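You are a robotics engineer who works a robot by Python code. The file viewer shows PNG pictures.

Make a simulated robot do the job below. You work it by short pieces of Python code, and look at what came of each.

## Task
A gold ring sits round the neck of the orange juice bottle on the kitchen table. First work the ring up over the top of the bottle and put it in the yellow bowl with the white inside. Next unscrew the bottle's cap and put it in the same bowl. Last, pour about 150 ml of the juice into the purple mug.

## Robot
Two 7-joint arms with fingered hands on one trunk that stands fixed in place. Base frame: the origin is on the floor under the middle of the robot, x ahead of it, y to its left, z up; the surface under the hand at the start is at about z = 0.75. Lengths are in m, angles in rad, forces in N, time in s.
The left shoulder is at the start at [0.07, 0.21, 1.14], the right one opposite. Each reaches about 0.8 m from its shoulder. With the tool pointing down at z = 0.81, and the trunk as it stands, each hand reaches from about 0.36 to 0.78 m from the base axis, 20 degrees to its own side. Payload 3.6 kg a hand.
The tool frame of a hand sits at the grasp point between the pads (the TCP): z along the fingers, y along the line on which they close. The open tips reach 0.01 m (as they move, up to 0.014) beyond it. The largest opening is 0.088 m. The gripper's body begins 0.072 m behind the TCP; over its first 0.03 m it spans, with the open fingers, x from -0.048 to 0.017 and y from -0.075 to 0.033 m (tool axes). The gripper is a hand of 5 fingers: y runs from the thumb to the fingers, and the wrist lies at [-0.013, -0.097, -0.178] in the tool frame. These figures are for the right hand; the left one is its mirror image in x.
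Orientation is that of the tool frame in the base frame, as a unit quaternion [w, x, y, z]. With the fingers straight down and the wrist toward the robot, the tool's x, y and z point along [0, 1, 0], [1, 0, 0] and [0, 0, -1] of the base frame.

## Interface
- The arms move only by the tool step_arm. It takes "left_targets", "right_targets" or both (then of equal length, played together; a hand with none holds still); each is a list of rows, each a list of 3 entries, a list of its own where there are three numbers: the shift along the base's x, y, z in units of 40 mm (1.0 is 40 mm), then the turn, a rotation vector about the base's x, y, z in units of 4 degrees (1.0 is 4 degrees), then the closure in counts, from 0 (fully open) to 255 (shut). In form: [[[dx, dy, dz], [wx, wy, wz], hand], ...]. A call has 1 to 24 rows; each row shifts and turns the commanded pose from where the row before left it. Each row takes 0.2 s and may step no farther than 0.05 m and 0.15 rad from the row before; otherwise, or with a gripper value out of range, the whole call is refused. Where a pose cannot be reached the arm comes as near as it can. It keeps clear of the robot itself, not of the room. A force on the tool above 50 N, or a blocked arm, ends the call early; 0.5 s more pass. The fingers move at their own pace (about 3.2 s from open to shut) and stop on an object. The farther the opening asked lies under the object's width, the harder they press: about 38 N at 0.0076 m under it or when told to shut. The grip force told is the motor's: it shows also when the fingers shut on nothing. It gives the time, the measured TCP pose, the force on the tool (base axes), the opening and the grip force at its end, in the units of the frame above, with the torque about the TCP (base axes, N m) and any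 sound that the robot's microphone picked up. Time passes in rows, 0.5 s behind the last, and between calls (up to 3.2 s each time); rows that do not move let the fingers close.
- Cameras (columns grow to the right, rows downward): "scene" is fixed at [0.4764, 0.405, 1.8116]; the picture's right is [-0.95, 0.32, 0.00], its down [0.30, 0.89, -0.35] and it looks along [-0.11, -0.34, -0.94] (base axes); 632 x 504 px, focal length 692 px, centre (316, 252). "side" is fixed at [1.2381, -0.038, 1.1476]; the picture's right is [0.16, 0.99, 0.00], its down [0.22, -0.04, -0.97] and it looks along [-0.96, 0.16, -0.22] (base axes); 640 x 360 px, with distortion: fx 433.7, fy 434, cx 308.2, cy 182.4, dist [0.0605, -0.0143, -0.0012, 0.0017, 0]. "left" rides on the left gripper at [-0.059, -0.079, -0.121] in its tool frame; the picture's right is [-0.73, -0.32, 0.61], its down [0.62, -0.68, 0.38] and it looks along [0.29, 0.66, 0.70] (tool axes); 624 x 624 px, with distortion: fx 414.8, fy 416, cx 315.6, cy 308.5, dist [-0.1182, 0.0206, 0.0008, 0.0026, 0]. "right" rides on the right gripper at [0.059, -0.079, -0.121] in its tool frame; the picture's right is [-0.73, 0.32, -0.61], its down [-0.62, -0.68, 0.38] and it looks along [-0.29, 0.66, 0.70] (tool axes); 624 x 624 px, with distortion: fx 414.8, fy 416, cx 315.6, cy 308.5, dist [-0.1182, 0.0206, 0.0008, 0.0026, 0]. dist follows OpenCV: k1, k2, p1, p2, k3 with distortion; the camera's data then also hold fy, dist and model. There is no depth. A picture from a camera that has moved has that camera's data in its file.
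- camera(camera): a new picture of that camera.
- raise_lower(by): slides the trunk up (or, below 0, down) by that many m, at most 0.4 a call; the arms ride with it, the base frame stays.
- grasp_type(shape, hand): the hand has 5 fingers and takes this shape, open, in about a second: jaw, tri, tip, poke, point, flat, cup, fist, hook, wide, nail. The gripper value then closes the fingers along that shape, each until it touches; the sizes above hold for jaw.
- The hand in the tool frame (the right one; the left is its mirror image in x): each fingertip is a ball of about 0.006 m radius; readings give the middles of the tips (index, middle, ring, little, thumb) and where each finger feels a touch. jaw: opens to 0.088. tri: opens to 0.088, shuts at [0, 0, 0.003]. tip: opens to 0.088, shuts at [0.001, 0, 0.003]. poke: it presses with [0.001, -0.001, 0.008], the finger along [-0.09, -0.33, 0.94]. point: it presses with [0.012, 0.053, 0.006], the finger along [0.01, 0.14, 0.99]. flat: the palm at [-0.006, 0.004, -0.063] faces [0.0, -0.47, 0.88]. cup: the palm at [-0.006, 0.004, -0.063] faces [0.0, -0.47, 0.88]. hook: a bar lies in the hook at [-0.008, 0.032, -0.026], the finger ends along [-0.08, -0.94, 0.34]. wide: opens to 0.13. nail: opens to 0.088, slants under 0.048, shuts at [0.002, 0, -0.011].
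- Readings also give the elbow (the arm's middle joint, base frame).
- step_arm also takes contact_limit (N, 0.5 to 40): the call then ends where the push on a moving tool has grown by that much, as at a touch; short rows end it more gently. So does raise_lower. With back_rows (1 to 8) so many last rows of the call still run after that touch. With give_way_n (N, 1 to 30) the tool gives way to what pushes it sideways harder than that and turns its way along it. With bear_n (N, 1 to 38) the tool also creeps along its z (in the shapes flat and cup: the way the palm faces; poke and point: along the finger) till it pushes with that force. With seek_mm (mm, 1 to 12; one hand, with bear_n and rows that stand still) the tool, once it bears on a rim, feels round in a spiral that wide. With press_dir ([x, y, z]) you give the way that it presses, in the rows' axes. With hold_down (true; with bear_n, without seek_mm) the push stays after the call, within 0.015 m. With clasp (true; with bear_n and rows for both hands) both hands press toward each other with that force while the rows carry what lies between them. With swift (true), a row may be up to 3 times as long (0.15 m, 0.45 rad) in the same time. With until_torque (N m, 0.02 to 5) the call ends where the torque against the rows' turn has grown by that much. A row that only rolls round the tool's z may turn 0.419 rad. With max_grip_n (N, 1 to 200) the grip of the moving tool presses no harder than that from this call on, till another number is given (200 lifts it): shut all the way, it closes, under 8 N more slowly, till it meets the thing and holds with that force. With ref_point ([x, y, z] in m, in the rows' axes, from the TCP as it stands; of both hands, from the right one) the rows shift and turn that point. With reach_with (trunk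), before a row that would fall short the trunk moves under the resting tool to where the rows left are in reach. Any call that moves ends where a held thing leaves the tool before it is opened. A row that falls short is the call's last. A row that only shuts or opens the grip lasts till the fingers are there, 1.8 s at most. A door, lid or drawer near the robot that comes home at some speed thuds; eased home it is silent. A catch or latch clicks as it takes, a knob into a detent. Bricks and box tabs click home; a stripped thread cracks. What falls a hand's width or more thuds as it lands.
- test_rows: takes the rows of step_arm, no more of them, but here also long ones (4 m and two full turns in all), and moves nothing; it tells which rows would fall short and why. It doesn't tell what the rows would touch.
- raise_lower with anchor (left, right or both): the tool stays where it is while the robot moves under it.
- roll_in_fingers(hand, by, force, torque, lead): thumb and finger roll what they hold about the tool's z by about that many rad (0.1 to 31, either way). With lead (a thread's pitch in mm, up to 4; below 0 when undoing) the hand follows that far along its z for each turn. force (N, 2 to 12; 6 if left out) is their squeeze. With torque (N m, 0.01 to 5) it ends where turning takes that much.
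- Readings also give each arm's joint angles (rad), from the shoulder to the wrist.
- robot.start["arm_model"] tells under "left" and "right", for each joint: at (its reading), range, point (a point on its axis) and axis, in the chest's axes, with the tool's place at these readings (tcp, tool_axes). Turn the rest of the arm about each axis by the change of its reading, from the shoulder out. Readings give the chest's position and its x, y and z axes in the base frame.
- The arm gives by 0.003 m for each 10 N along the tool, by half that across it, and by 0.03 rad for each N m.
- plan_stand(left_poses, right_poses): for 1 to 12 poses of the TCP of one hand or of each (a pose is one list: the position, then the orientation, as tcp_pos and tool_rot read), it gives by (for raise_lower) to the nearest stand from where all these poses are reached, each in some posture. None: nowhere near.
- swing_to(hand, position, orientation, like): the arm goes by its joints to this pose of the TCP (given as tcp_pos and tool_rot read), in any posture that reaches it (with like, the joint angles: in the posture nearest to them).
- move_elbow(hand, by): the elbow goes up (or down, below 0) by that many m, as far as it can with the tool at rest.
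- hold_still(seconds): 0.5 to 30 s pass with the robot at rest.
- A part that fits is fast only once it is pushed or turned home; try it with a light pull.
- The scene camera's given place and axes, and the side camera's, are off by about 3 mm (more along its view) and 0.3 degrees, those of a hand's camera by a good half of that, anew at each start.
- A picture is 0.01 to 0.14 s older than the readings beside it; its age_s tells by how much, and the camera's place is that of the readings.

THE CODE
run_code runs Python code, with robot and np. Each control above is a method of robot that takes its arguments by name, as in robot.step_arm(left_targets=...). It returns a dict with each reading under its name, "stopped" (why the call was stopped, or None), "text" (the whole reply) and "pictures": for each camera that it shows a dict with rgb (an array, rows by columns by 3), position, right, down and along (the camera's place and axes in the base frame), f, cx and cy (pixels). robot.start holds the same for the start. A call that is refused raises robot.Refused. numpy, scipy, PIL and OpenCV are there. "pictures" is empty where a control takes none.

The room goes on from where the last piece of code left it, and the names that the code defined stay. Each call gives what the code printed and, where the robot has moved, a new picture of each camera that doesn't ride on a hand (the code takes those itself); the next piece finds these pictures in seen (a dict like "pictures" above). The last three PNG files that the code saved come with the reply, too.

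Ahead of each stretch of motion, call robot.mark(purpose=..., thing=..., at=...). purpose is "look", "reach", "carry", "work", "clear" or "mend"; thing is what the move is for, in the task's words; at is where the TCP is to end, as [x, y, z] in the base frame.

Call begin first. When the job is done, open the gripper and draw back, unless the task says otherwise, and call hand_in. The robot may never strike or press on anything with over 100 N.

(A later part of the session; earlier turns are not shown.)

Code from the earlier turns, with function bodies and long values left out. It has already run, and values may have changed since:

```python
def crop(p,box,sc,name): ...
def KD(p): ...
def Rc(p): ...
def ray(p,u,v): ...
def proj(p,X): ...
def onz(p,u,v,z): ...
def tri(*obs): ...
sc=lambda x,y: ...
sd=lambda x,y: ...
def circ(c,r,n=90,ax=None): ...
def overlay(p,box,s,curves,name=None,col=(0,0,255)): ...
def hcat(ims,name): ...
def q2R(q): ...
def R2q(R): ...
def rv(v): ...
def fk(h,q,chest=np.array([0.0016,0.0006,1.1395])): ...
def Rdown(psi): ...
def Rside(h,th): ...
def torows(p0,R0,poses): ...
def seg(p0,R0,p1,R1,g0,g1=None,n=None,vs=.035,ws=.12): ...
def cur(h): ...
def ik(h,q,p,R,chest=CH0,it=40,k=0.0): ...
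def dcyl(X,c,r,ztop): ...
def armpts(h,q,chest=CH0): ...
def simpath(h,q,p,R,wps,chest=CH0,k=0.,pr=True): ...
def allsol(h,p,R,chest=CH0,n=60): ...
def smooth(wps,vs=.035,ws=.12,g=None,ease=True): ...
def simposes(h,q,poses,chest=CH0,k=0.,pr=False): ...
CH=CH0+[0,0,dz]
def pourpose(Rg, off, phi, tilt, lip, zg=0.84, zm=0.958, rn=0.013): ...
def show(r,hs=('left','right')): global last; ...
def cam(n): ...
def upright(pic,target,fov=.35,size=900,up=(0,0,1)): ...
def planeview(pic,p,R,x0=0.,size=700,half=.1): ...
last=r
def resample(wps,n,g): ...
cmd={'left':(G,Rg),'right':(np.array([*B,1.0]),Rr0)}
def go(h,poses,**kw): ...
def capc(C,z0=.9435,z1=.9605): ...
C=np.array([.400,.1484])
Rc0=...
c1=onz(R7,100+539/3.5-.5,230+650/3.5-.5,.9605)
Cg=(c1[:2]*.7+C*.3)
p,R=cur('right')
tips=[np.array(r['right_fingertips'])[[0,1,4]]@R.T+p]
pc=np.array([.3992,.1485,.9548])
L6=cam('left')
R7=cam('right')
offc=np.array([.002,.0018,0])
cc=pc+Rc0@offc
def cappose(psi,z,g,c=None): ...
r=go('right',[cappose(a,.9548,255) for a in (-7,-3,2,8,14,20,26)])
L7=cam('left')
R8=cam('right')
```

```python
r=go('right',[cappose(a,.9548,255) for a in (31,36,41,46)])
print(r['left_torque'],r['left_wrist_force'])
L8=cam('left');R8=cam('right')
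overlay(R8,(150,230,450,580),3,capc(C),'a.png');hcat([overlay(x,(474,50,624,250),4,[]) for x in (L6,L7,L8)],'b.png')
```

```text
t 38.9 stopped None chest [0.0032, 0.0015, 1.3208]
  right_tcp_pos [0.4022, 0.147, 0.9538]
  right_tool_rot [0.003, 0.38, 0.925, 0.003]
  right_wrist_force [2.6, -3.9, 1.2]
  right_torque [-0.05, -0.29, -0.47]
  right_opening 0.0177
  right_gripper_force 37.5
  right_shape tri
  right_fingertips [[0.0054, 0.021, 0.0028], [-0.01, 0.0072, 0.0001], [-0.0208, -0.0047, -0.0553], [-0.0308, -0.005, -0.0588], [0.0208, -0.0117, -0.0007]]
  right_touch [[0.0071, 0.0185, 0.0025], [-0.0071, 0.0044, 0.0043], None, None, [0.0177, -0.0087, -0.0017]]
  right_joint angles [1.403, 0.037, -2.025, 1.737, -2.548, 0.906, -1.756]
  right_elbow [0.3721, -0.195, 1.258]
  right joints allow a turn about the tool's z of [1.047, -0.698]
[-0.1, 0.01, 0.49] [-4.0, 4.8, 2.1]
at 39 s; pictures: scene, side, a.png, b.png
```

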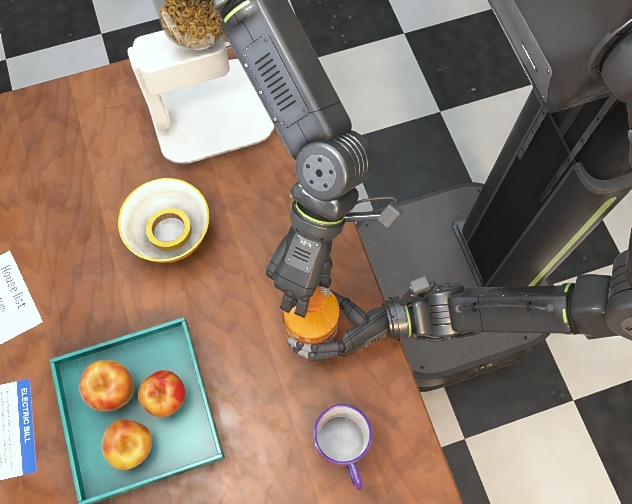

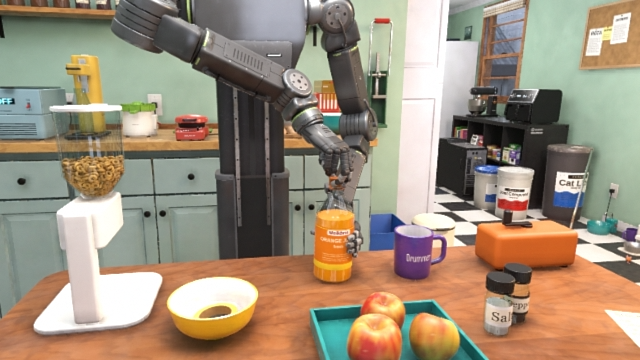

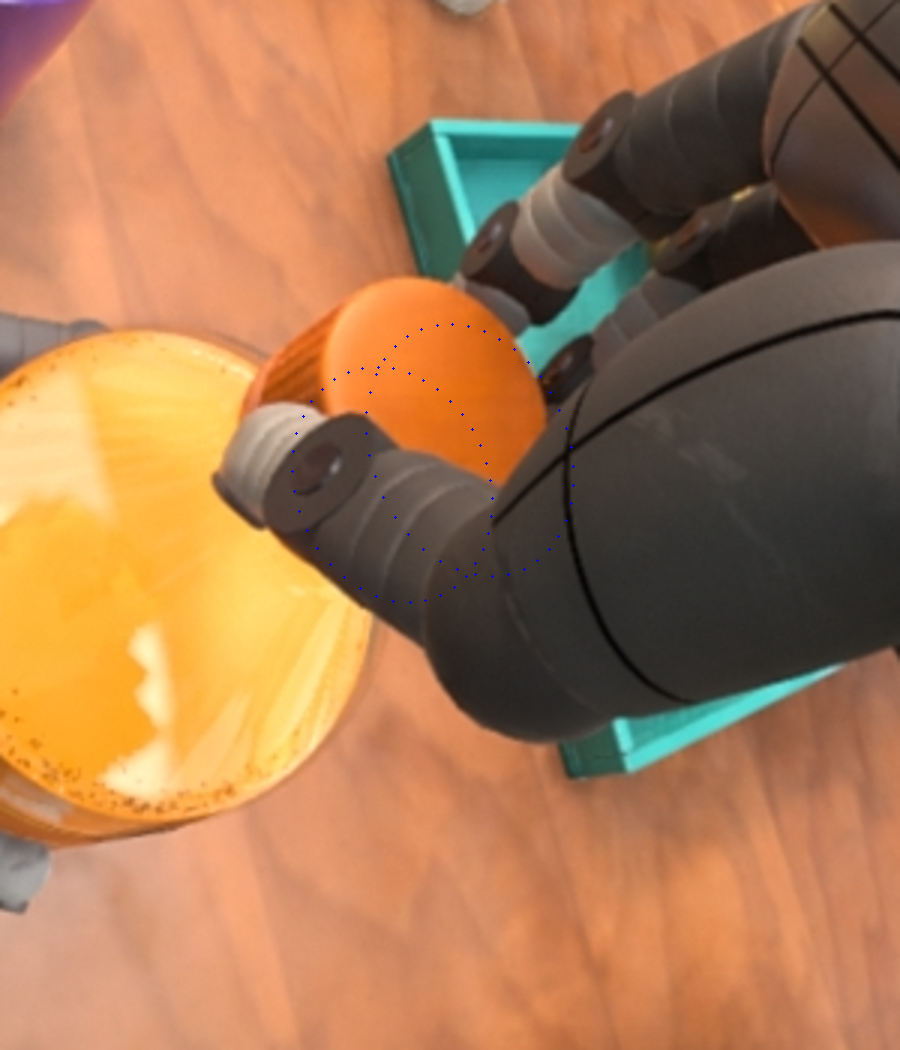

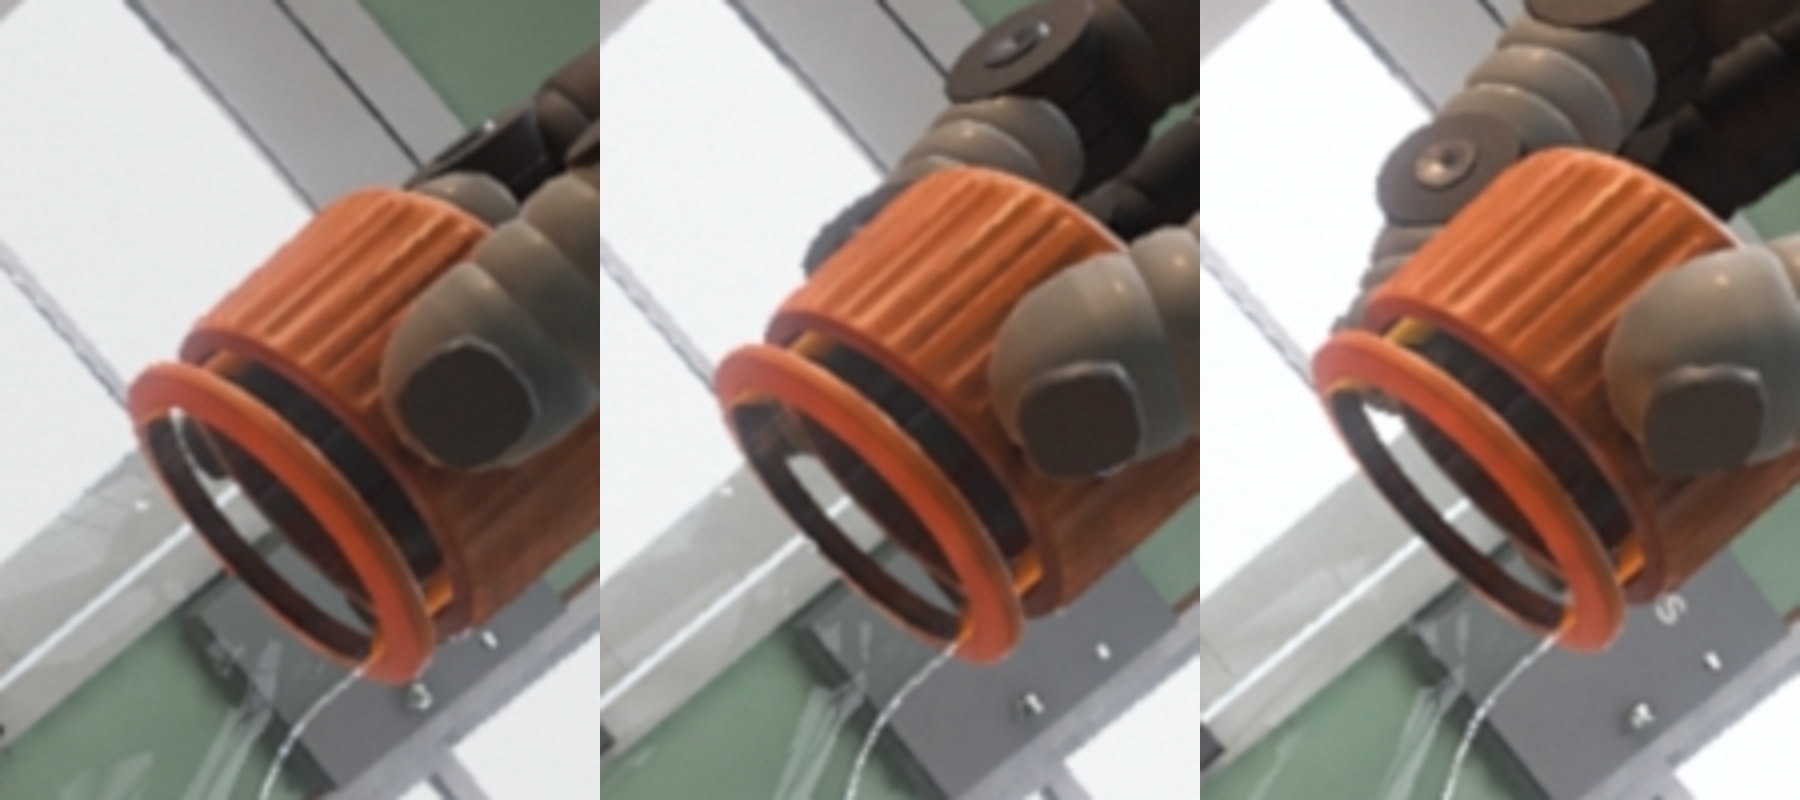

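```python
ps=[]
for a,o in ((51,.0035),(56,.005),(61,.0065),(66,.008)):
    offc=np.array([o,.0025,0]);ps.append(cappose(a,.9548,255))
r=go('right',ps)
print(r['left_torque'],r['left_wrist_force'])
L9=cam('left');R8=cam('right')
overlay(R8,(150,230,450,580),3,capc(C),'a.png');hcat([overlay(x,(474,50,624,250),4,[]) for x in (L7,L8,L9)],'b.png')
```

```text
t 40.3 stopped None chest [0.0036, 0.001, 1.3206]
  right_tcp_pos [0.4086, 0.1451, 0.9522]
  right_tool_rot [0.006, 0.216, 0.976, 0.002]
  right_wrist_force [2.4, -0.4, -2.9]
  right_torque [0.04, -0.4, -0.39]
  right_opening 0.0153
  right_gripper_force 38.0
  right_shape tri
  right_fingertips [[0.005, 0.0206, 0.003], [-0.0084, 0.0025, -0.0004], [-0.0208, -0.0047, -0.0553], [-0.0308, -0.005, -0.0588], [0.0252, -0.0046, -0.0029]]
  right_touch [[0.0066, 0.0185, 0.0028], [-0.0051, 0.0029, 0.0015], None, None, [0.0218, -0.0054, -0.0069]]
  right_joint angles [1.433, 0.082, -2.046, 1.674, -2.365, 0.614, -2.206]
  right_elbow [0.3734, -0.208, 1.2641]
  right joints allow a turn about the tool's z of [1.571, -0.175]
[-0.13, 0.15, 0.38] [-1.3, 1.5, 2.3]
at 40 s; pictures: scene, side, a.png, b.png
```

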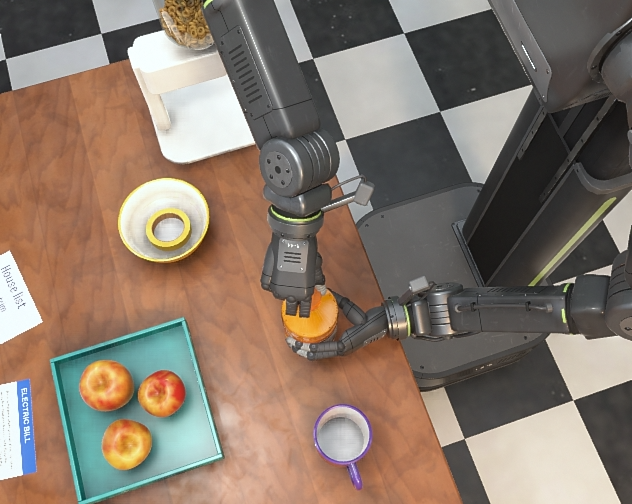

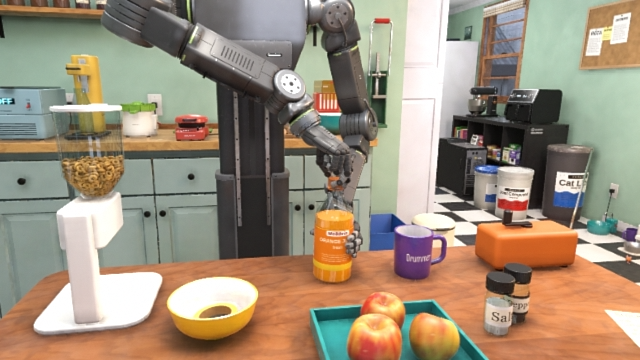

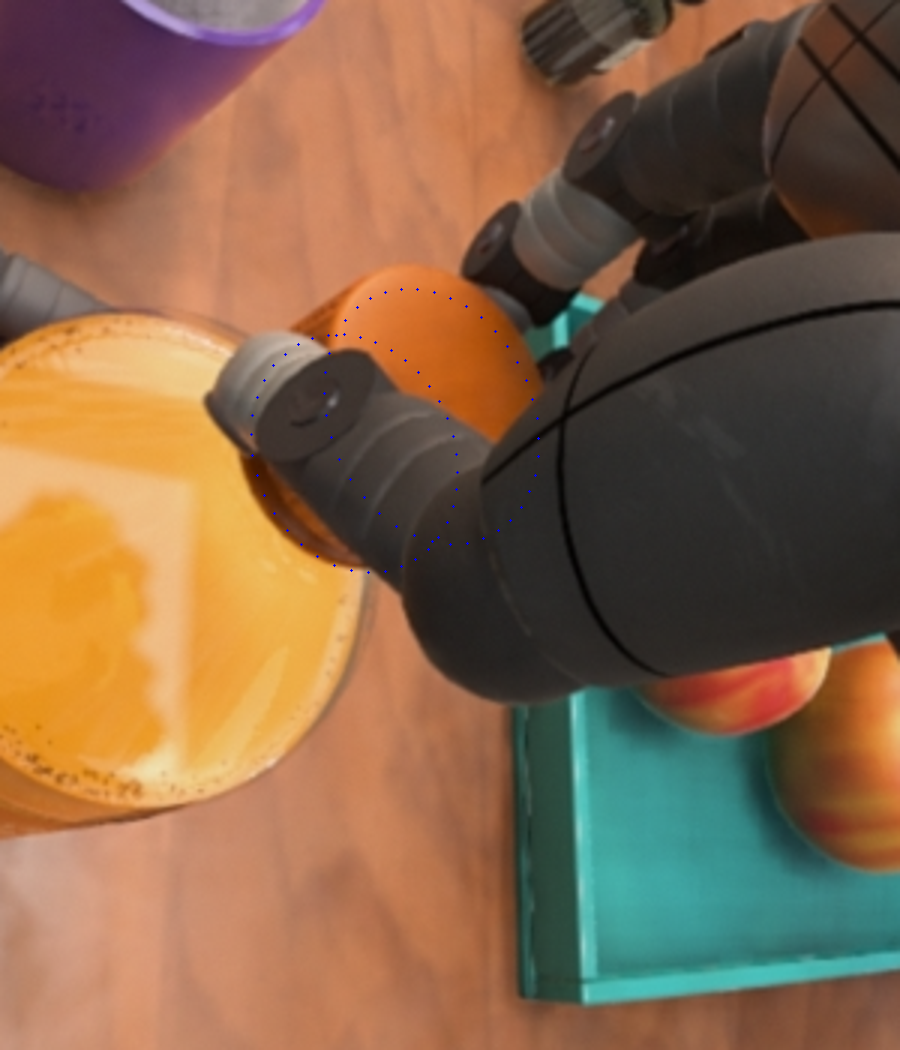

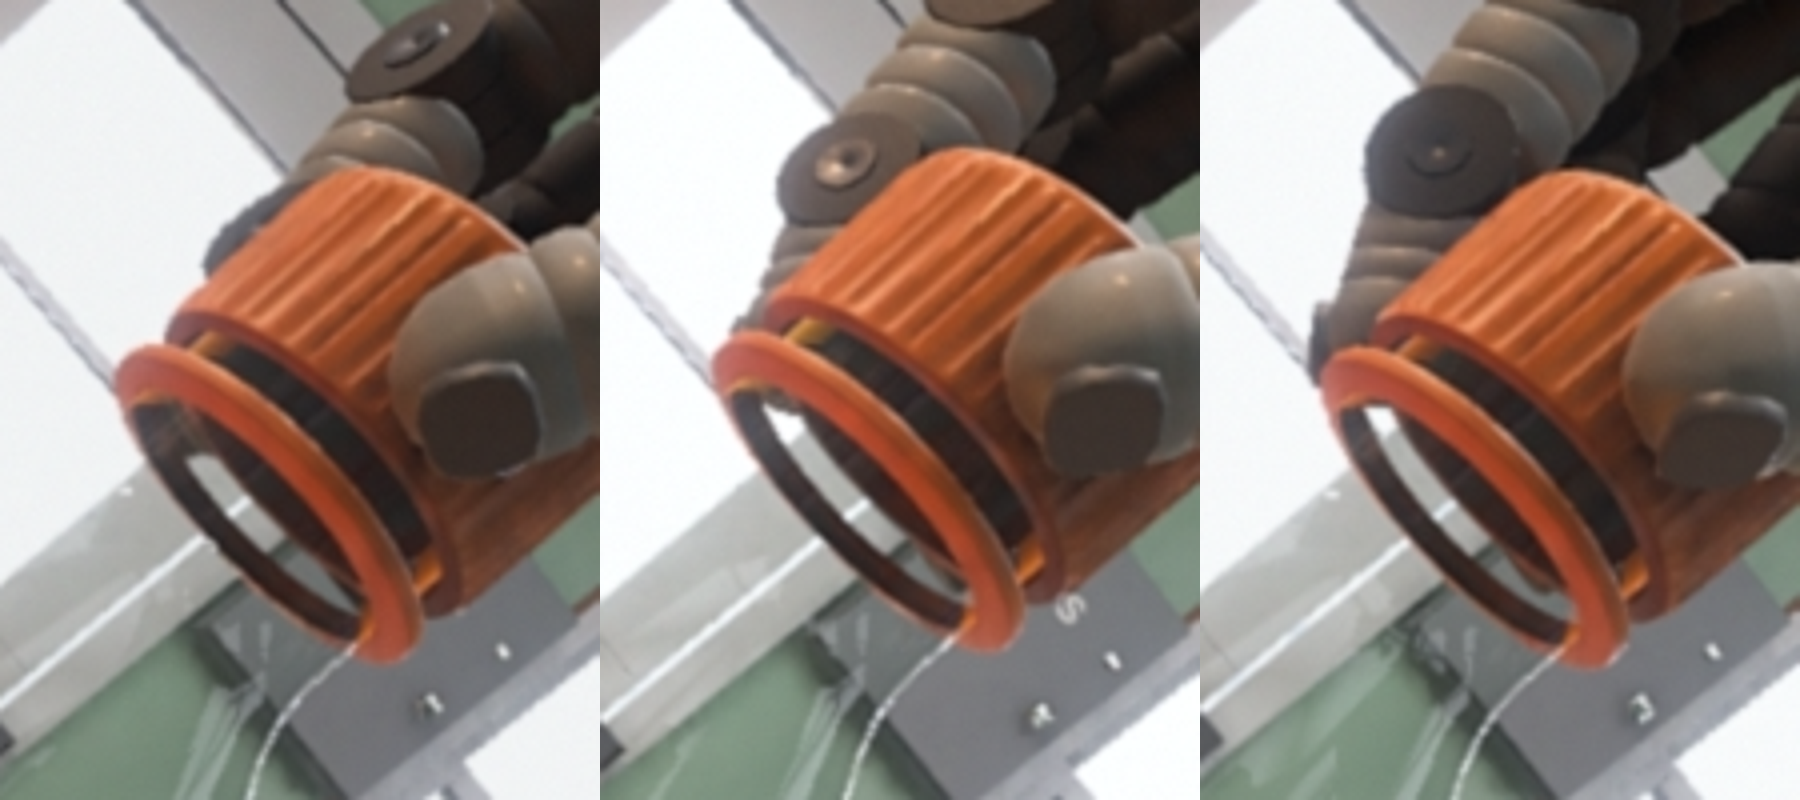

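```python
r=go('right',[(*cmd['right'],255)]*4,max_grip_n=14)
print(r['left_torque'],r['left_wrist_force'])
L10=cam('left');R8=cam('right')
overlay(R8,(150,230,450,580),3,capc(C),'a.png');hcat([overlay(x,(474,50,624,250),4,[]) for x in (L8,L9,L10)],'b.png')
overlay(L10,(0,0,624,624),1.3,[],'c.png')
```

```text
t 41.7 stopped None chest [0.0014, 0.0013, 1.3222]
  right_tcp_pos [0.4087, 0.1444, 0.9563]
  right_tool_rot [0.001, 0.209, 0.978, 0.003]
  right_wrist_force [6.6, 1.4, 0.9]
  right_mean force [2.75, -0.28, -0.75]
  right_torque [0.01, 0.01, -0.05]
  right_opening 0.0119
  right_gripper_force 14.1
  right_shape tri
  right_fingertips [[0.0069, 0.0134, 0.0029], [-0.0078, 0.0088, 0.0009], [-0.0208, -0.0047, -0.0553], [-0.0308, -0.005, -0.0588], [-0.0032, 0.001, -0.0032]]
  right_touch [[0.0078, 0.0091, 0.0034], None, None, None, None]
  right_joint angles [1.449, 0.079, -2.053, 1.667, -2.327, 0.586, -2.232]
  right_elbow [0.3752, -0.2105, 1.2718]
  right joints allow a turn about the tool's z of [1.571, -0.175]
[0.05, -0.19, 0.11] [-7.5, -2.3, 4.6]
at 42 s; pictures: scene, side, a.png, b.png, c.png
```

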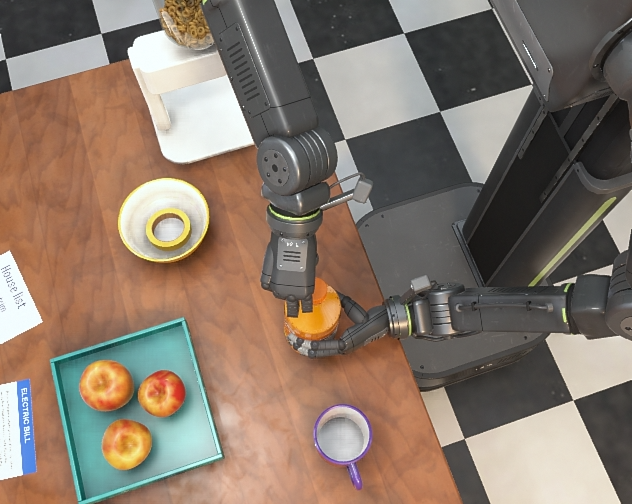

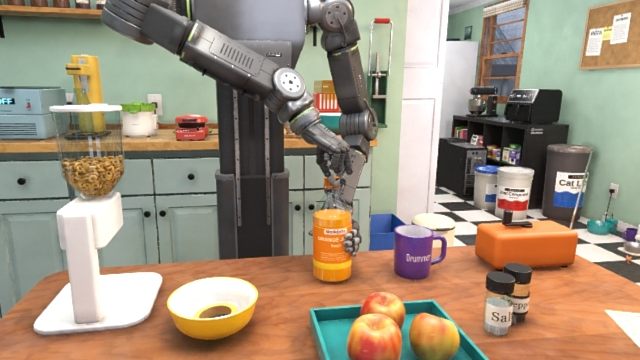

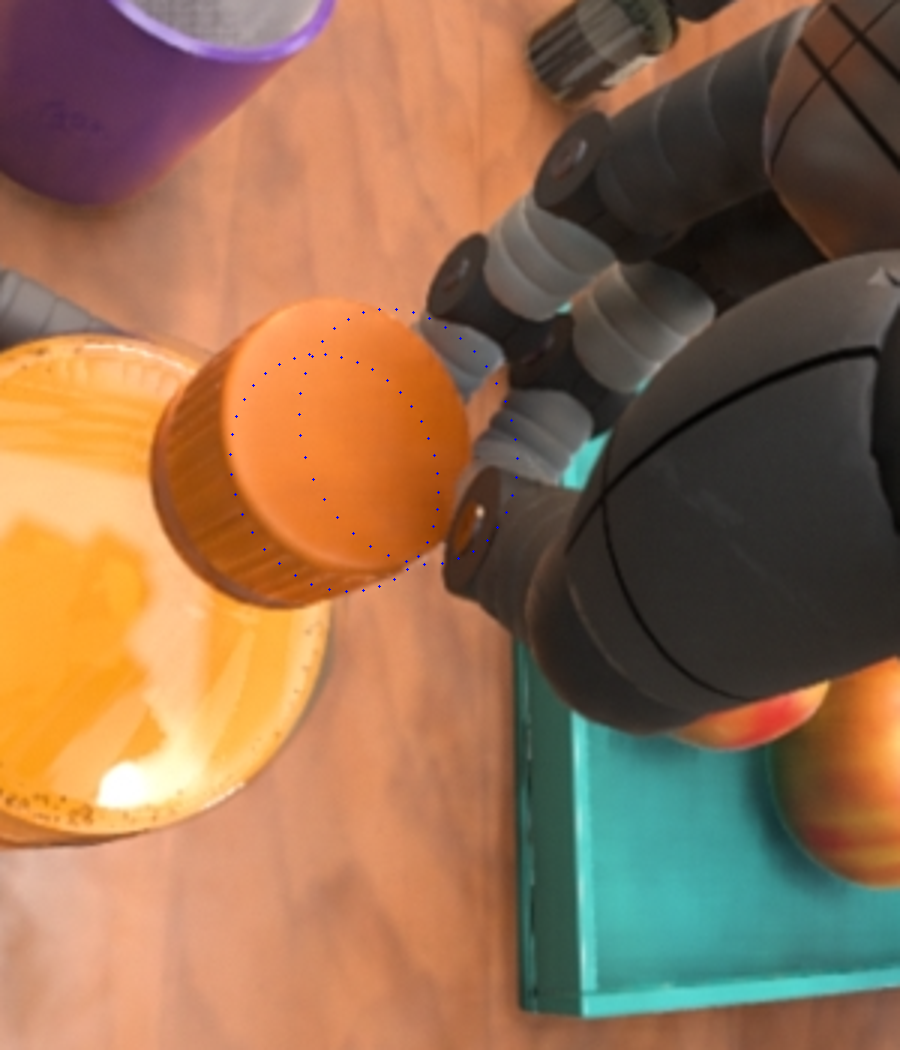

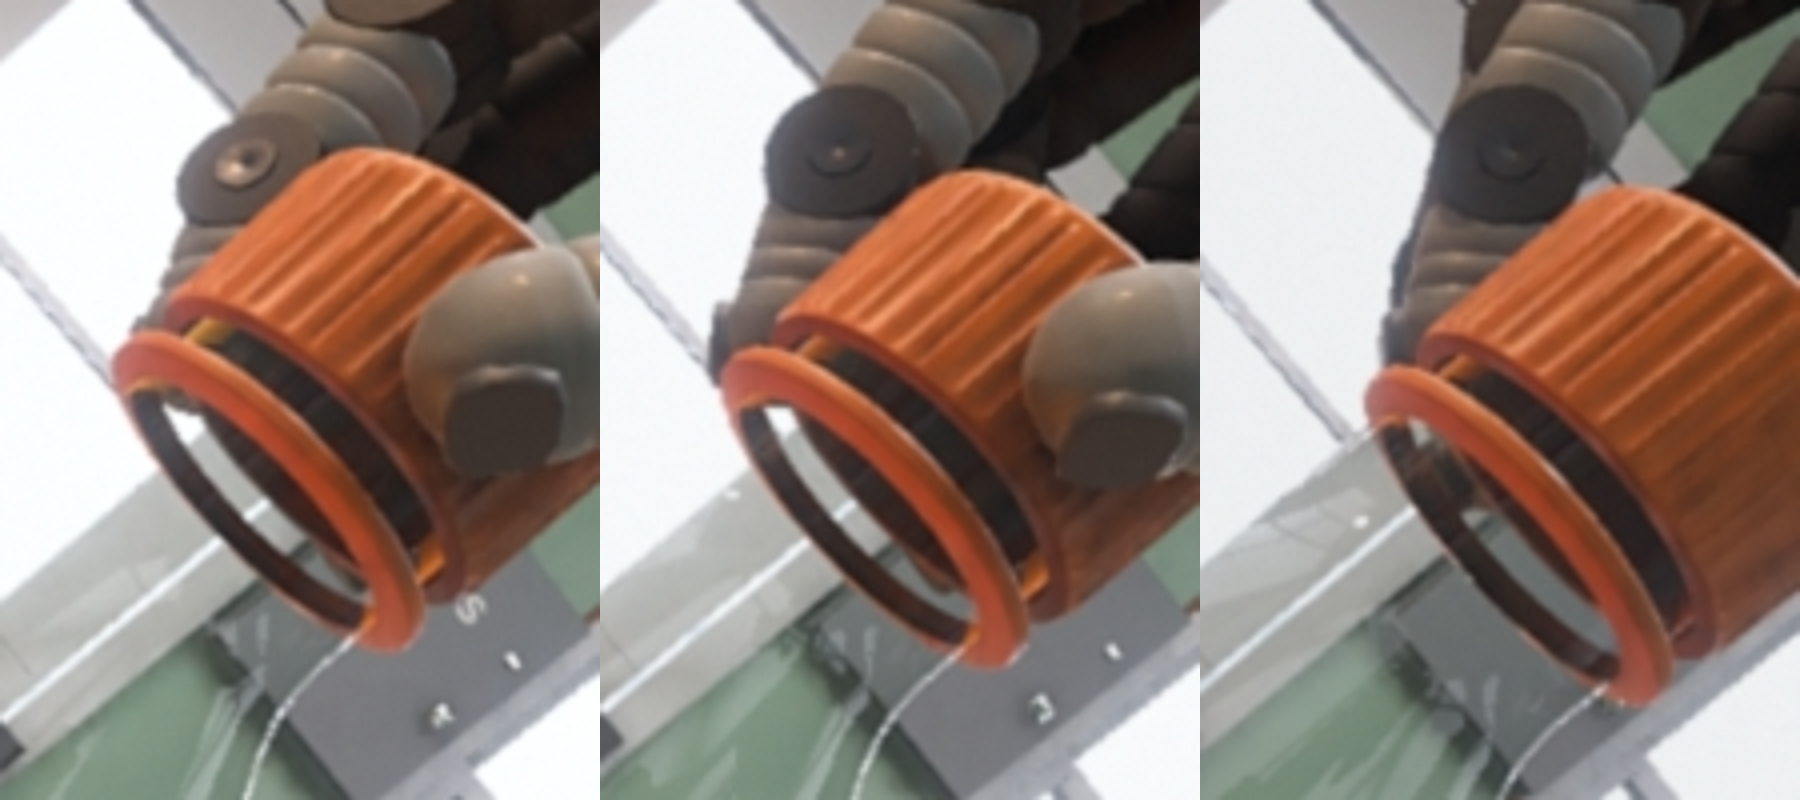

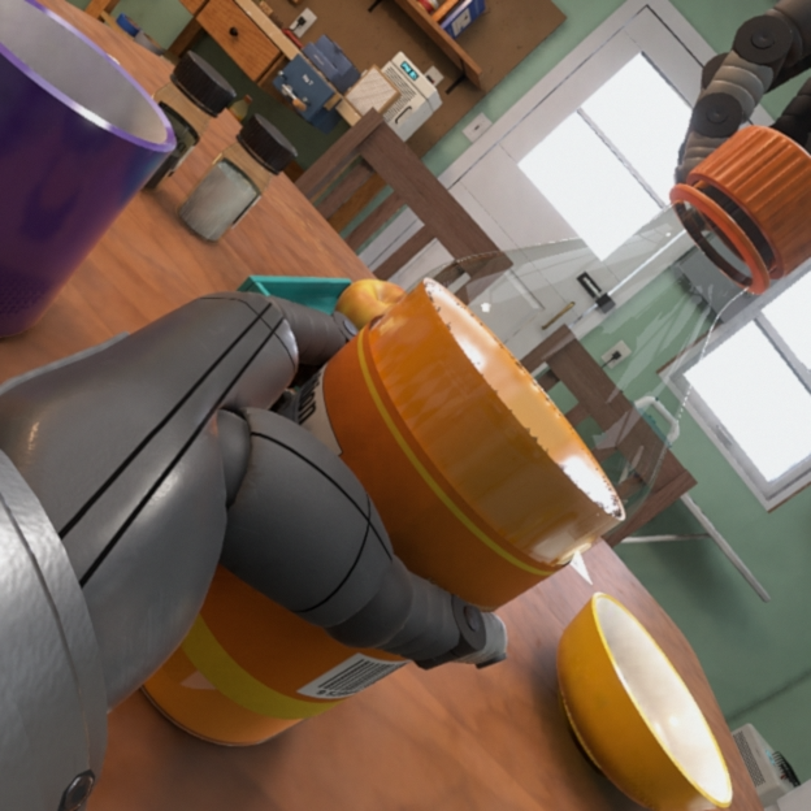

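```python
show(last,('left',))
def Rt(psi,al): return Rdown(psi)@rv([0,-np.radians(al),0])
p0,R0=cur('right')
c3=np.array([.4005,.1485,.952])
for al in (80,65,-80):
  for a0 in ((85,70) if al>0 else (-10,10)):
    ps=[(p0+[0,0,.02],R0,100)]+seg(p0+[0,0,.02],R0,c3+[0,0,.01],Rt(a0,al),100,n=3)+[(c3,Rt(a0,al),100)]+[(c3,Rt(a0+10*k,al),100) for k in range(1,14)]
    print(al,a0,robot.test_rows(right_targets=torows(p0,R0,ps))['text'].split('\n')[0][:220])
al=80;a0=80
ps=seg(p0,R0,c3,Rt(a0,al),100)+[(c3,Rt(a0+5*k,al),100) for k in range(1,22)]
_=simposes('right',last['right_joint angles'],ps,CH,pr=3)
```

```text
t 41.7 stopped None chest [0.0014, 0.0013, 1.3222]
  left_tcp_pos [0.4015, 0.1398, 0.8425]
  left_tool_rot [0.655, 0.273, 0.652, -0.268]
  left_wrist_force [-7.5, -2.3, 4.6]
  left_mean force [-3.76, -0.1, 3.25]
  left_torque [0.05, -0.19, 0.11]
  left_opening 0.0716
  left_gripper_force 37.4
  left_shape wide
  left_fingertips [[-0.008, 0.0452, 0.0019], [0.0083, 0.044, 0.004], [0.0221, 0.0454, 0.001], [0.036, 0.0489, -0.0169], [0.0025, -0.04, 0.0028]]
  left_touch [[-0.0076, 0.0405, -0.0178], [0.0079, 0.041, 0.0015], [0.0221, 0.0419, 0.0015], None, [0.0004, -0.0352, -0.0181]]
  left_joint angles [-0.243, 0.356, -0.593, 1.299, 0.798, 0.773, 1.098]
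  left_elbow [0.0242, 0.3027, 1.0309]
80 85 right hand would fall short: row 3, 4, 5, 6, 7, 8, 9, 10, 11, 12, 13, 14, 15, 16, 17, 18 (row 3: joint 2, 5 at its end (1 is at the shoulder); short by 0.003 m and 0.227 rad; no clear posture reaches the last pose from h
80 70 right hand would fall short: row 4, 5, 6, 7, 8, 9, 10, 11, 12, 13, 14, 15, 16, 17, 18 (row 4: joint 2, 6 at its end (1 is at the shoulder); short by 0.006 m and 0.454 rad; no clear posture reaches the last pose from here
65 85 right hand would fall short: row 3, 4, 5, 6, 7, 8, 9, 10, 11, 12, 13, 14, 15, 16, 17, 18 (row 3: joint 2, 5 at its end (1 is at the shoulder); short by 0.003 m and 0.157 rad; no clear posture reaches the last pose from h
65 70 right hand would fall short: row 4, 5, 6, 7, 8, 9, 10, 11, 12, 13, 14, 15, 16, 17, 18 (row 4: joint 2, 6 at its end (1 is at the shoulder); short by 0.003 m and 0.192 rad; no clear posture reaches the last pose from here
-80 -10 right hand would fall short: row 13, 14, 15, 16, 17, 18 (row 13: joint 5, 6 at its end (1 is at the shoulder); short by 0.002 m and 0.087 rad; no clear posture reaches the last pose from here; with reach_with the robot l
-80 10 right hand would fall short: row 11, 12, 13, 14, 15, 16, 17, 18 (row 11: joint 5, 6 at its end (1 is at the shoulder); short by 0.002 m and 0.087 rad; no clear posture reaches the last pose from here; with reach_with the
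0 [0.408 0.145 0.956] q [ 1.44  0.06 -2.05  1.7  -2.47  0.69 -2.18] e 0.000 elb [ 0.372 -0.205  1.265] wr [0.361 0.056 1.132] disp 0.157
3 [0.406 0.146 0.955] q [ 1.4  -0.02 -2.1   1.78 -2.81  1.   -2.11] e 0.000 elb [ 0.368 -0.18   1.253] wr [0.307 0.071 1.115] disp 0.160
6 [0.404 0.147 0.954] q [ 1.63 -0.4  -2.48  1.78 -2.86  1.21 -1.72] e 0.008 elb [ 0.345 -0.075  1.315] wr [0.262 0.079 1.08 ] disp 0.264
9 [0.402 0.148 0.953] q [ 1.49 -0.4  -2.57  1.71 -2.86  1.41 -1.86] e 0.091 elb [ 0.343 -0.077  1.274] wr [0.252 0.066 1.036] disp 0.237
12 [0.4   0.148 0.952] q [ 1.42 -0.4  -2.57  1.68 -2.86  1.41 -1.89] e 0.166 elb [ 0.339 -0.077  1.256] wr [0.239 0.069 1.023] disp 0.228
15 [0.4   0.148 0.952] q [ 1.52 -0.4  -2.57  1.79 -2.86  1.41 -1.75] e 0.222 elb [ 0.344 -0.077  1.283] wr [0.238 0.055 1.044] disp 0.241
18 [0.4   0.148 0.952] q [ 1.6  -0.4  -2.57  1.89 -2.86  1.41 -1.59] e 0.298 elb [ 0.346 -0.077  1.305] wr [0.236 0.043 1.061] disp 0.250
21 [0.4   0.148 0.952] q [ 1.66 -0.4  -2.57  1.96 -2.86  1.41 -1.42] e 0.386 elb [ 0.346 -0.077  1.321] wr [0.232 0.032 1.074] disp 0.256
24 [0.4   0.148 0.952] q [ 1.7  -0.4  -2.57  2.02 -2.86  1.41 -1.23] e 0.482 elb [ 0.346 -0.077  1.331] wr [0.226 0.023 1.083] disp 0.259
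27 [0.4   0.148 0.952] q [ 1.71 -0.4  -2.57  2.06 -2.86  1.41 -1.01] e 0.590 elb [ 0.346 -0.077  1.334] wr [0.219 0.016 1.087] disp 0.260
30 [0.4   0.148 0.952] q [ 1.68 -0.4  -2.57  2.07 -2.86  1.41 -0.71] e 0.716 elb [ 0.346 -0.077  1.326] wr [0.21  0.015 1.083] disp 0.257
32 [0.4   0.148 0.952] q [ 1.6  -0.4  -2.57  2.02 -2.86  1.41 -0.4 ] e 0.828 elb [ 0.346 -0.077  1.304] wr [0.203 0.023 1.069] disp 0.250
at 42 s; pictures: scene, side
```

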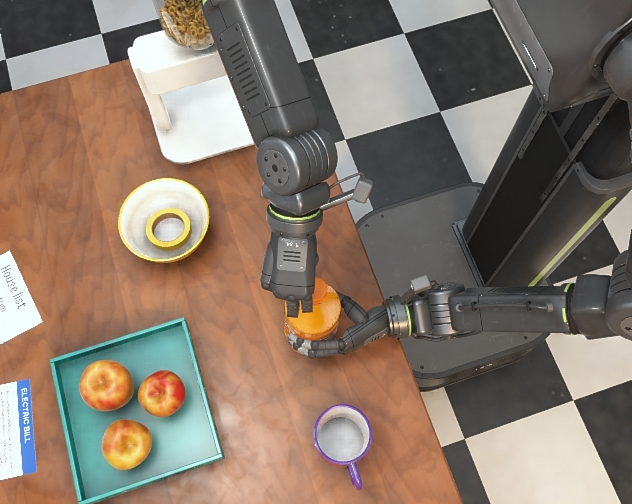

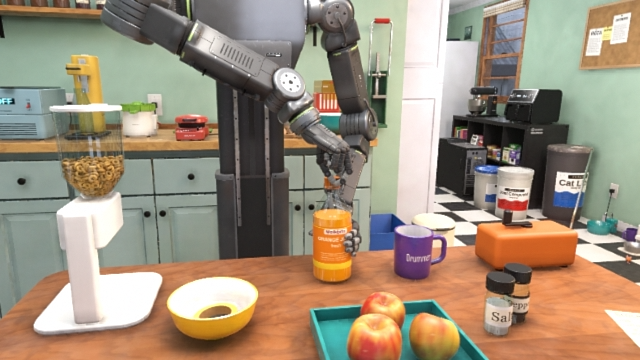

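```python
for al in (-80,-70,-60):
  for a0 in (-55,-40,-25):
    ps=[(p0+[0,0,.02],R0,100)]+seg(p0+[0,0,.02],R0,c3+[0,0,.01],Rt(a0,al),100,n=5)+[(c3,Rt(a0,al),100)]+[(c3,Rt(a0+10*k,al),100) for k in range(1,14)]
    print(al,a0,robot.test_rows(right_targets=torows(p0,R0,ps))['text'].split('\n')[0][:170])
  a0=-40
  ps=seg(p0,R0,c3,Rt(a0,al),100)+[(c3,Rt(a0+5*k,al),100) for k in range(1,22)]
  print(len(ps)-21)
  _=simposes('right',last['right_joint angles'],ps,CH,pr=4)
```

```text
-80 -55 right hand would fall short: row 3, 4, 5, 6, 7, 8, 9, 10, 11, 20 (row 3: joint 5 at its end (1 is at the shoulder); short by 0.003 m and 0.384 rad; the last pose is in re
-80 -40 right hand would fall short: row 4, 5, 6, 7, 8, 9, 18, 19, 20 (row 4: the arm would meet the robot's body; short by 0.002 m and 0.227 rad; no clear posture reaches the la
-80 -25 right hand would fall short: row 6, 7, 8, 17, 18, 19, 20 (row 6: the arm would meet the robot's body; short by 0.003 m and 0.314 rad; no clear posture reaches the last po
19
0 [0.408 0.145 0.956] q [ 1.38  0.14 -2.    1.69 -2.45  0.6  -2.12] e 0.000 elb [ 0.369 -0.227  1.249] wr [0.375 0.038 1.126] disp 0.134
4 [0.407 0.145 0.955] q [ 0.84  0.33 -1.53  1.79 -2.86  0.7  -2.02] e 0.007 elb [ 0.293 -0.282  1.12 ] wr [0.345 0.005 1.088] disp 0.071
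8 [0.405 0.146 0.954] q [-0.1  -0.09 -0.6   1.8  -2.86  0.65 -2.92] e 0.001 elb [ 0.062 -0.165  1.015] wr [ 0.305 -0.005  1.045] disp 0.247
12 [0.403 0.147 0.953] q [-0.32 -0.26 -0.5   1.74 -2.85  0.29 -2.86] e 0.000 elb [ 0.002 -0.119  1.033] wr [0.263 0.01  1.006] disp 0.284
16 [0.401 0.148 0.952] q [-0.44 -0.4  -0.46  1.61 -2.76 -0.07 -2.77] e 0.003 elb [-0.026 -0.079  1.058] wr [0.225 0.048 0.977] disp 0.329
20 [0.4   0.148 0.952] q [-0.39 -0.33 -0.51  1.59 -2.39 -0.09 -2.88] e 0.000 elb [-0.017 -0.099  1.046] wr [0.228 0.043 0.97 ] disp 0.326
24 [0.4   0.148 0.952] q [-0.19 -0.07 -0.59  1.63 -2.23  0.18 -2.77] e 0.000 elb [ 0.036 -0.173  1.016] wr [ 0.274 -0.009  0.97 ] disp 0.260
28 [0.4   0.148 0.952] q [ 0.17  0.21 -0.88  1.54 -1.55  0.25 -3.  ] e 0.010 elb [ 0.139 -0.253  1.022] wr [ 0.336 -0.043  0.97 ] disp 0.174
32 [0.4   0.148 0.952] q [ 0.21  0.   -0.55  1.31 -1.57  0.9  -3.  ] e 0.075 elb [ 0.157 -0.197  1.024] wr [ 0.406 -0.054  0.97 ] disp 0.156
36 [0.4   0.148 0.952] q [ 0.45 -0.13 -0.47  0.9  -1.57  1.31 -3.  ] e 0.130 elb [ 0.225 -0.159  1.059] wr [ 0.477 -0.039  0.969] disp 0.145
39 [0.4   0.148 0.952] q [ 0.73 -0.24 -0.5   0.34 -1.49  1.41 -3.  ] e 0.251 elb [ 0.285 -0.123  1.119] wr [ 0.51  -0.021  0.962] disp 0.149
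-70 -55 right hand would fall short: row 3, 4, 5, 6, 7, 8, 9, 10, 11, 16, 17, 18, 19, 20 (row 3: joint 5 at its end (1 is at the shoulder); short by 0.003 m and 0.401 rad; the la
-70 -40 right hand would fall short: row 3, 4, 5, 6, 7, 8, 9, 10, 15, 16, 17, 18, 19, 20 (row 3: joint 5 at its end (1 is at the shoulder); short by 0.002 m and 0.209 rad; no cle
-70 -25 right hand would fall short: row 4, 5, 6, 7, 8, 13, 14, 15, 16, 17, 18, 19, 20 (row 4: the arm would meet the robot's body; short by 0.001 m and 0.14 rad; no clear postur
18
0 [0.408 0.145 0.956] q [ 1.38  0.13 -1.99  1.7  -2.45  0.62 -2.12] e 0.000 elb [ 0.369 -0.226  1.249] wr [0.374 0.04  1.126] disp 0.134
4 [0.406 0.146 0.955] q [ 0.86  0.31 -1.56  1.8  -2.86  0.77 -1.95] e 0.016 elb [ 0.298 -0.276  1.124] wr [0.34  0.012 1.093] disp 0.070
8 [0.405 0.146 0.954] q [-0.21 -0.27 -0.5   1.83 -2.86  0.73 -3.  ] e 0.048 elb [ 0.034 -0.117  1.028] wr [0.298 0.006 1.057] disp 0.264
12 [0.403 0.147 0.953] q [-0.45 -0.4  -0.39  1.78 -2.86  0.38 -3.  ] e 0.029 elb [-0.026 -0.081  1.057] wr [0.248 0.01  1.008] disp 0.290
16 [0.401 0.148 0.952] q [-0.58 -0.4  -0.36  1.69 -2.86  0.04 -2.89] e 0.106 elb [-0.06  -0.081  1.071] wr [0.194 0.012 0.961] disp 0.309
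20 [0.4   0.148 0.952] q [-0.46 -0.4  -0.41  1.71 -2.86  0.21 -2.66] e 0.026 elb [-0.031 -0.08   1.059] wr [0.234 0.021 0.989] disp 0.306
24 [0.4   0.148 0.952] q [-0.2  -0.13 -0.52  1.72 -2.58  0.45 -2.6 ] e 0.000 elb [ 0.034 -0.156  1.018] wr [ 0.289 -0.014  1.001] disp 0.250
28 [0.4   0.148 0.952] q [ 0.12  0.12 -0.72  1.6  -2.04  0.54 -2.77] e 0.000 elb [ 0.127 -0.23   1.018] wr [ 0.351 -0.042  1.001] disp 0.178
32 [0.4   0.148 0.952] q [ 0.36  0.14 -0.8   1.36 -1.57  0.8  -3.  ] e 0.041 elb [ 0.197 -0.233  1.04 ] wr [ 0.42  -0.048  1.001] disp 0.127
36 [0.4   0.148 0.952] q [ 0.52 -0.07 -0.64  0.96 -1.56  1.27 -3.  ] e 0.126 elb [ 0.242 -0.173  1.068] wr [ 0.488 -0.029  1.   ] disp 0.131
38 [0.4   0.148 0.952] q [ 0.71 -0.19 -0.63  0.57 -1.53  1.41 -3.  ] e 0.191 elb [ 0.281 -0.137  1.109] wr [ 0.52  -0.011  0.996] disp 0.140
-60 -55 right hand would fall short: row 3, 4, 5, 6, 7, 8, 9, 10, 11, 12, 13, 17, 18, 19, 20 (row 3: joint 5 at its end (1 is at the shoulder); short by 0.004 m and 0.384 rad; an
-60 -40 right hand would fall short: row 3, 4, 5, 6, 7, 8, 9, 10, 11, 16, 17, 18, 19, 20 (row 3: joint 5 at its end (1 is at the shoulder); short by 0.002 m and 0.244 rad; the la
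-60 -25 right hand would fall short: row 4, 5, 6, 7, 8, 9, 14, 15, 16, 17, 18, 19, 20 (row 4: joint 5 at its end (1 is at the shoulder); short by 0.004 m and 0.401 rad; no clear 
18
0 [0.408 0.145 0.956] q [ 1.38  0.13 -2.    1.69 -2.45  0.63 -2.12] e 0.000 elb [ 0.369 -0.224  1.251] wr [0.373 0.042 1.127] disp 0.137
4 [0.406 0.146 0.955] q [ 1.    0.28 -1.69  1.8  -2.86  0.82 -1.81] e 0.013 elb [ 0.322 -0.267  1.152] wr [0.339 0.02  1.1  ] disp 0.065
8 [0.405 0.146 0.954] q [ 0.35  0.22 -1.14  1.89 -2.86  0.93 -1.91] e 0.142 elb [ 0.186 -0.251  1.037] wr [0.295 0.017 1.084] disp 0.174
12 [0.403 0.147 0.953] q [-0.51 -0.4  -0.36  1.84 -2.86  0.51 -3.  ] e 0.079 elb [-0.043 -0.081  1.063] wr [ 0.234 -0.008  1.006] disp 0.283
16 [0.401 0.148 0.952] q [-0.69 -0.4  -0.3   1.81 -2.86  0.22 -3.  ] e 0.159 elb [-0.087 -0.083  1.087] wr [ 0.172 -0.021  0.965] disp 0.296
20 [0.4   0.148 0.952] q [-0.57 -0.4  -0.32  1.81 -2.86  0.39 -2.87] e 0.099 elb [-0.057 -0.082  1.069] wr [ 0.215 -0.015  0.984] disp 0.285
24 [0.4   0.148 0.952] q [-0.3  -0.35 -0.39  1.79 -2.8   0.67 -2.77] e 0.000 elb [ 0.012 -0.094  1.04 ] wr [ 0.29  -0.003  1.03 ] disp 0.260
28 [0.4   0.148 0.952] q [-0.05 -0.15 -0.44  1.69 -2.42  0.88 -2.88] e 0.000 elb [ 0.082 -0.152  1.017] wr [ 0.348 -0.031  1.03 ] disp 0.210
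32 [0.4   0.148 0.952] q [ 0.29  0.07 -0.68  1.48 -1.94  0.93 -3.  ] e 0.002 elb [ 0.179 -0.214  1.032] wr [ 0.413 -0.038  1.03 ] disp 0.148
36 [0.4   0.148 0.952] q [ 0.57  0.05 -0.84  1.14 -1.56  1.12 -3.  ] e 0.098 elb [ 0.251 -0.203  1.071] wr [ 0.478 -0.023  1.03 ] disp 0.111
38 [0.4   0.148 0.952] q [ 0.66 -0.08 -0.78  0.88 -1.56  1.32 -3.  ] e 0.152 elb [ 0.272 -0.167  1.092] wr [ 0.509 -0.006  1.029] disp 0.125
at 42 s; pictures: scene, side
```

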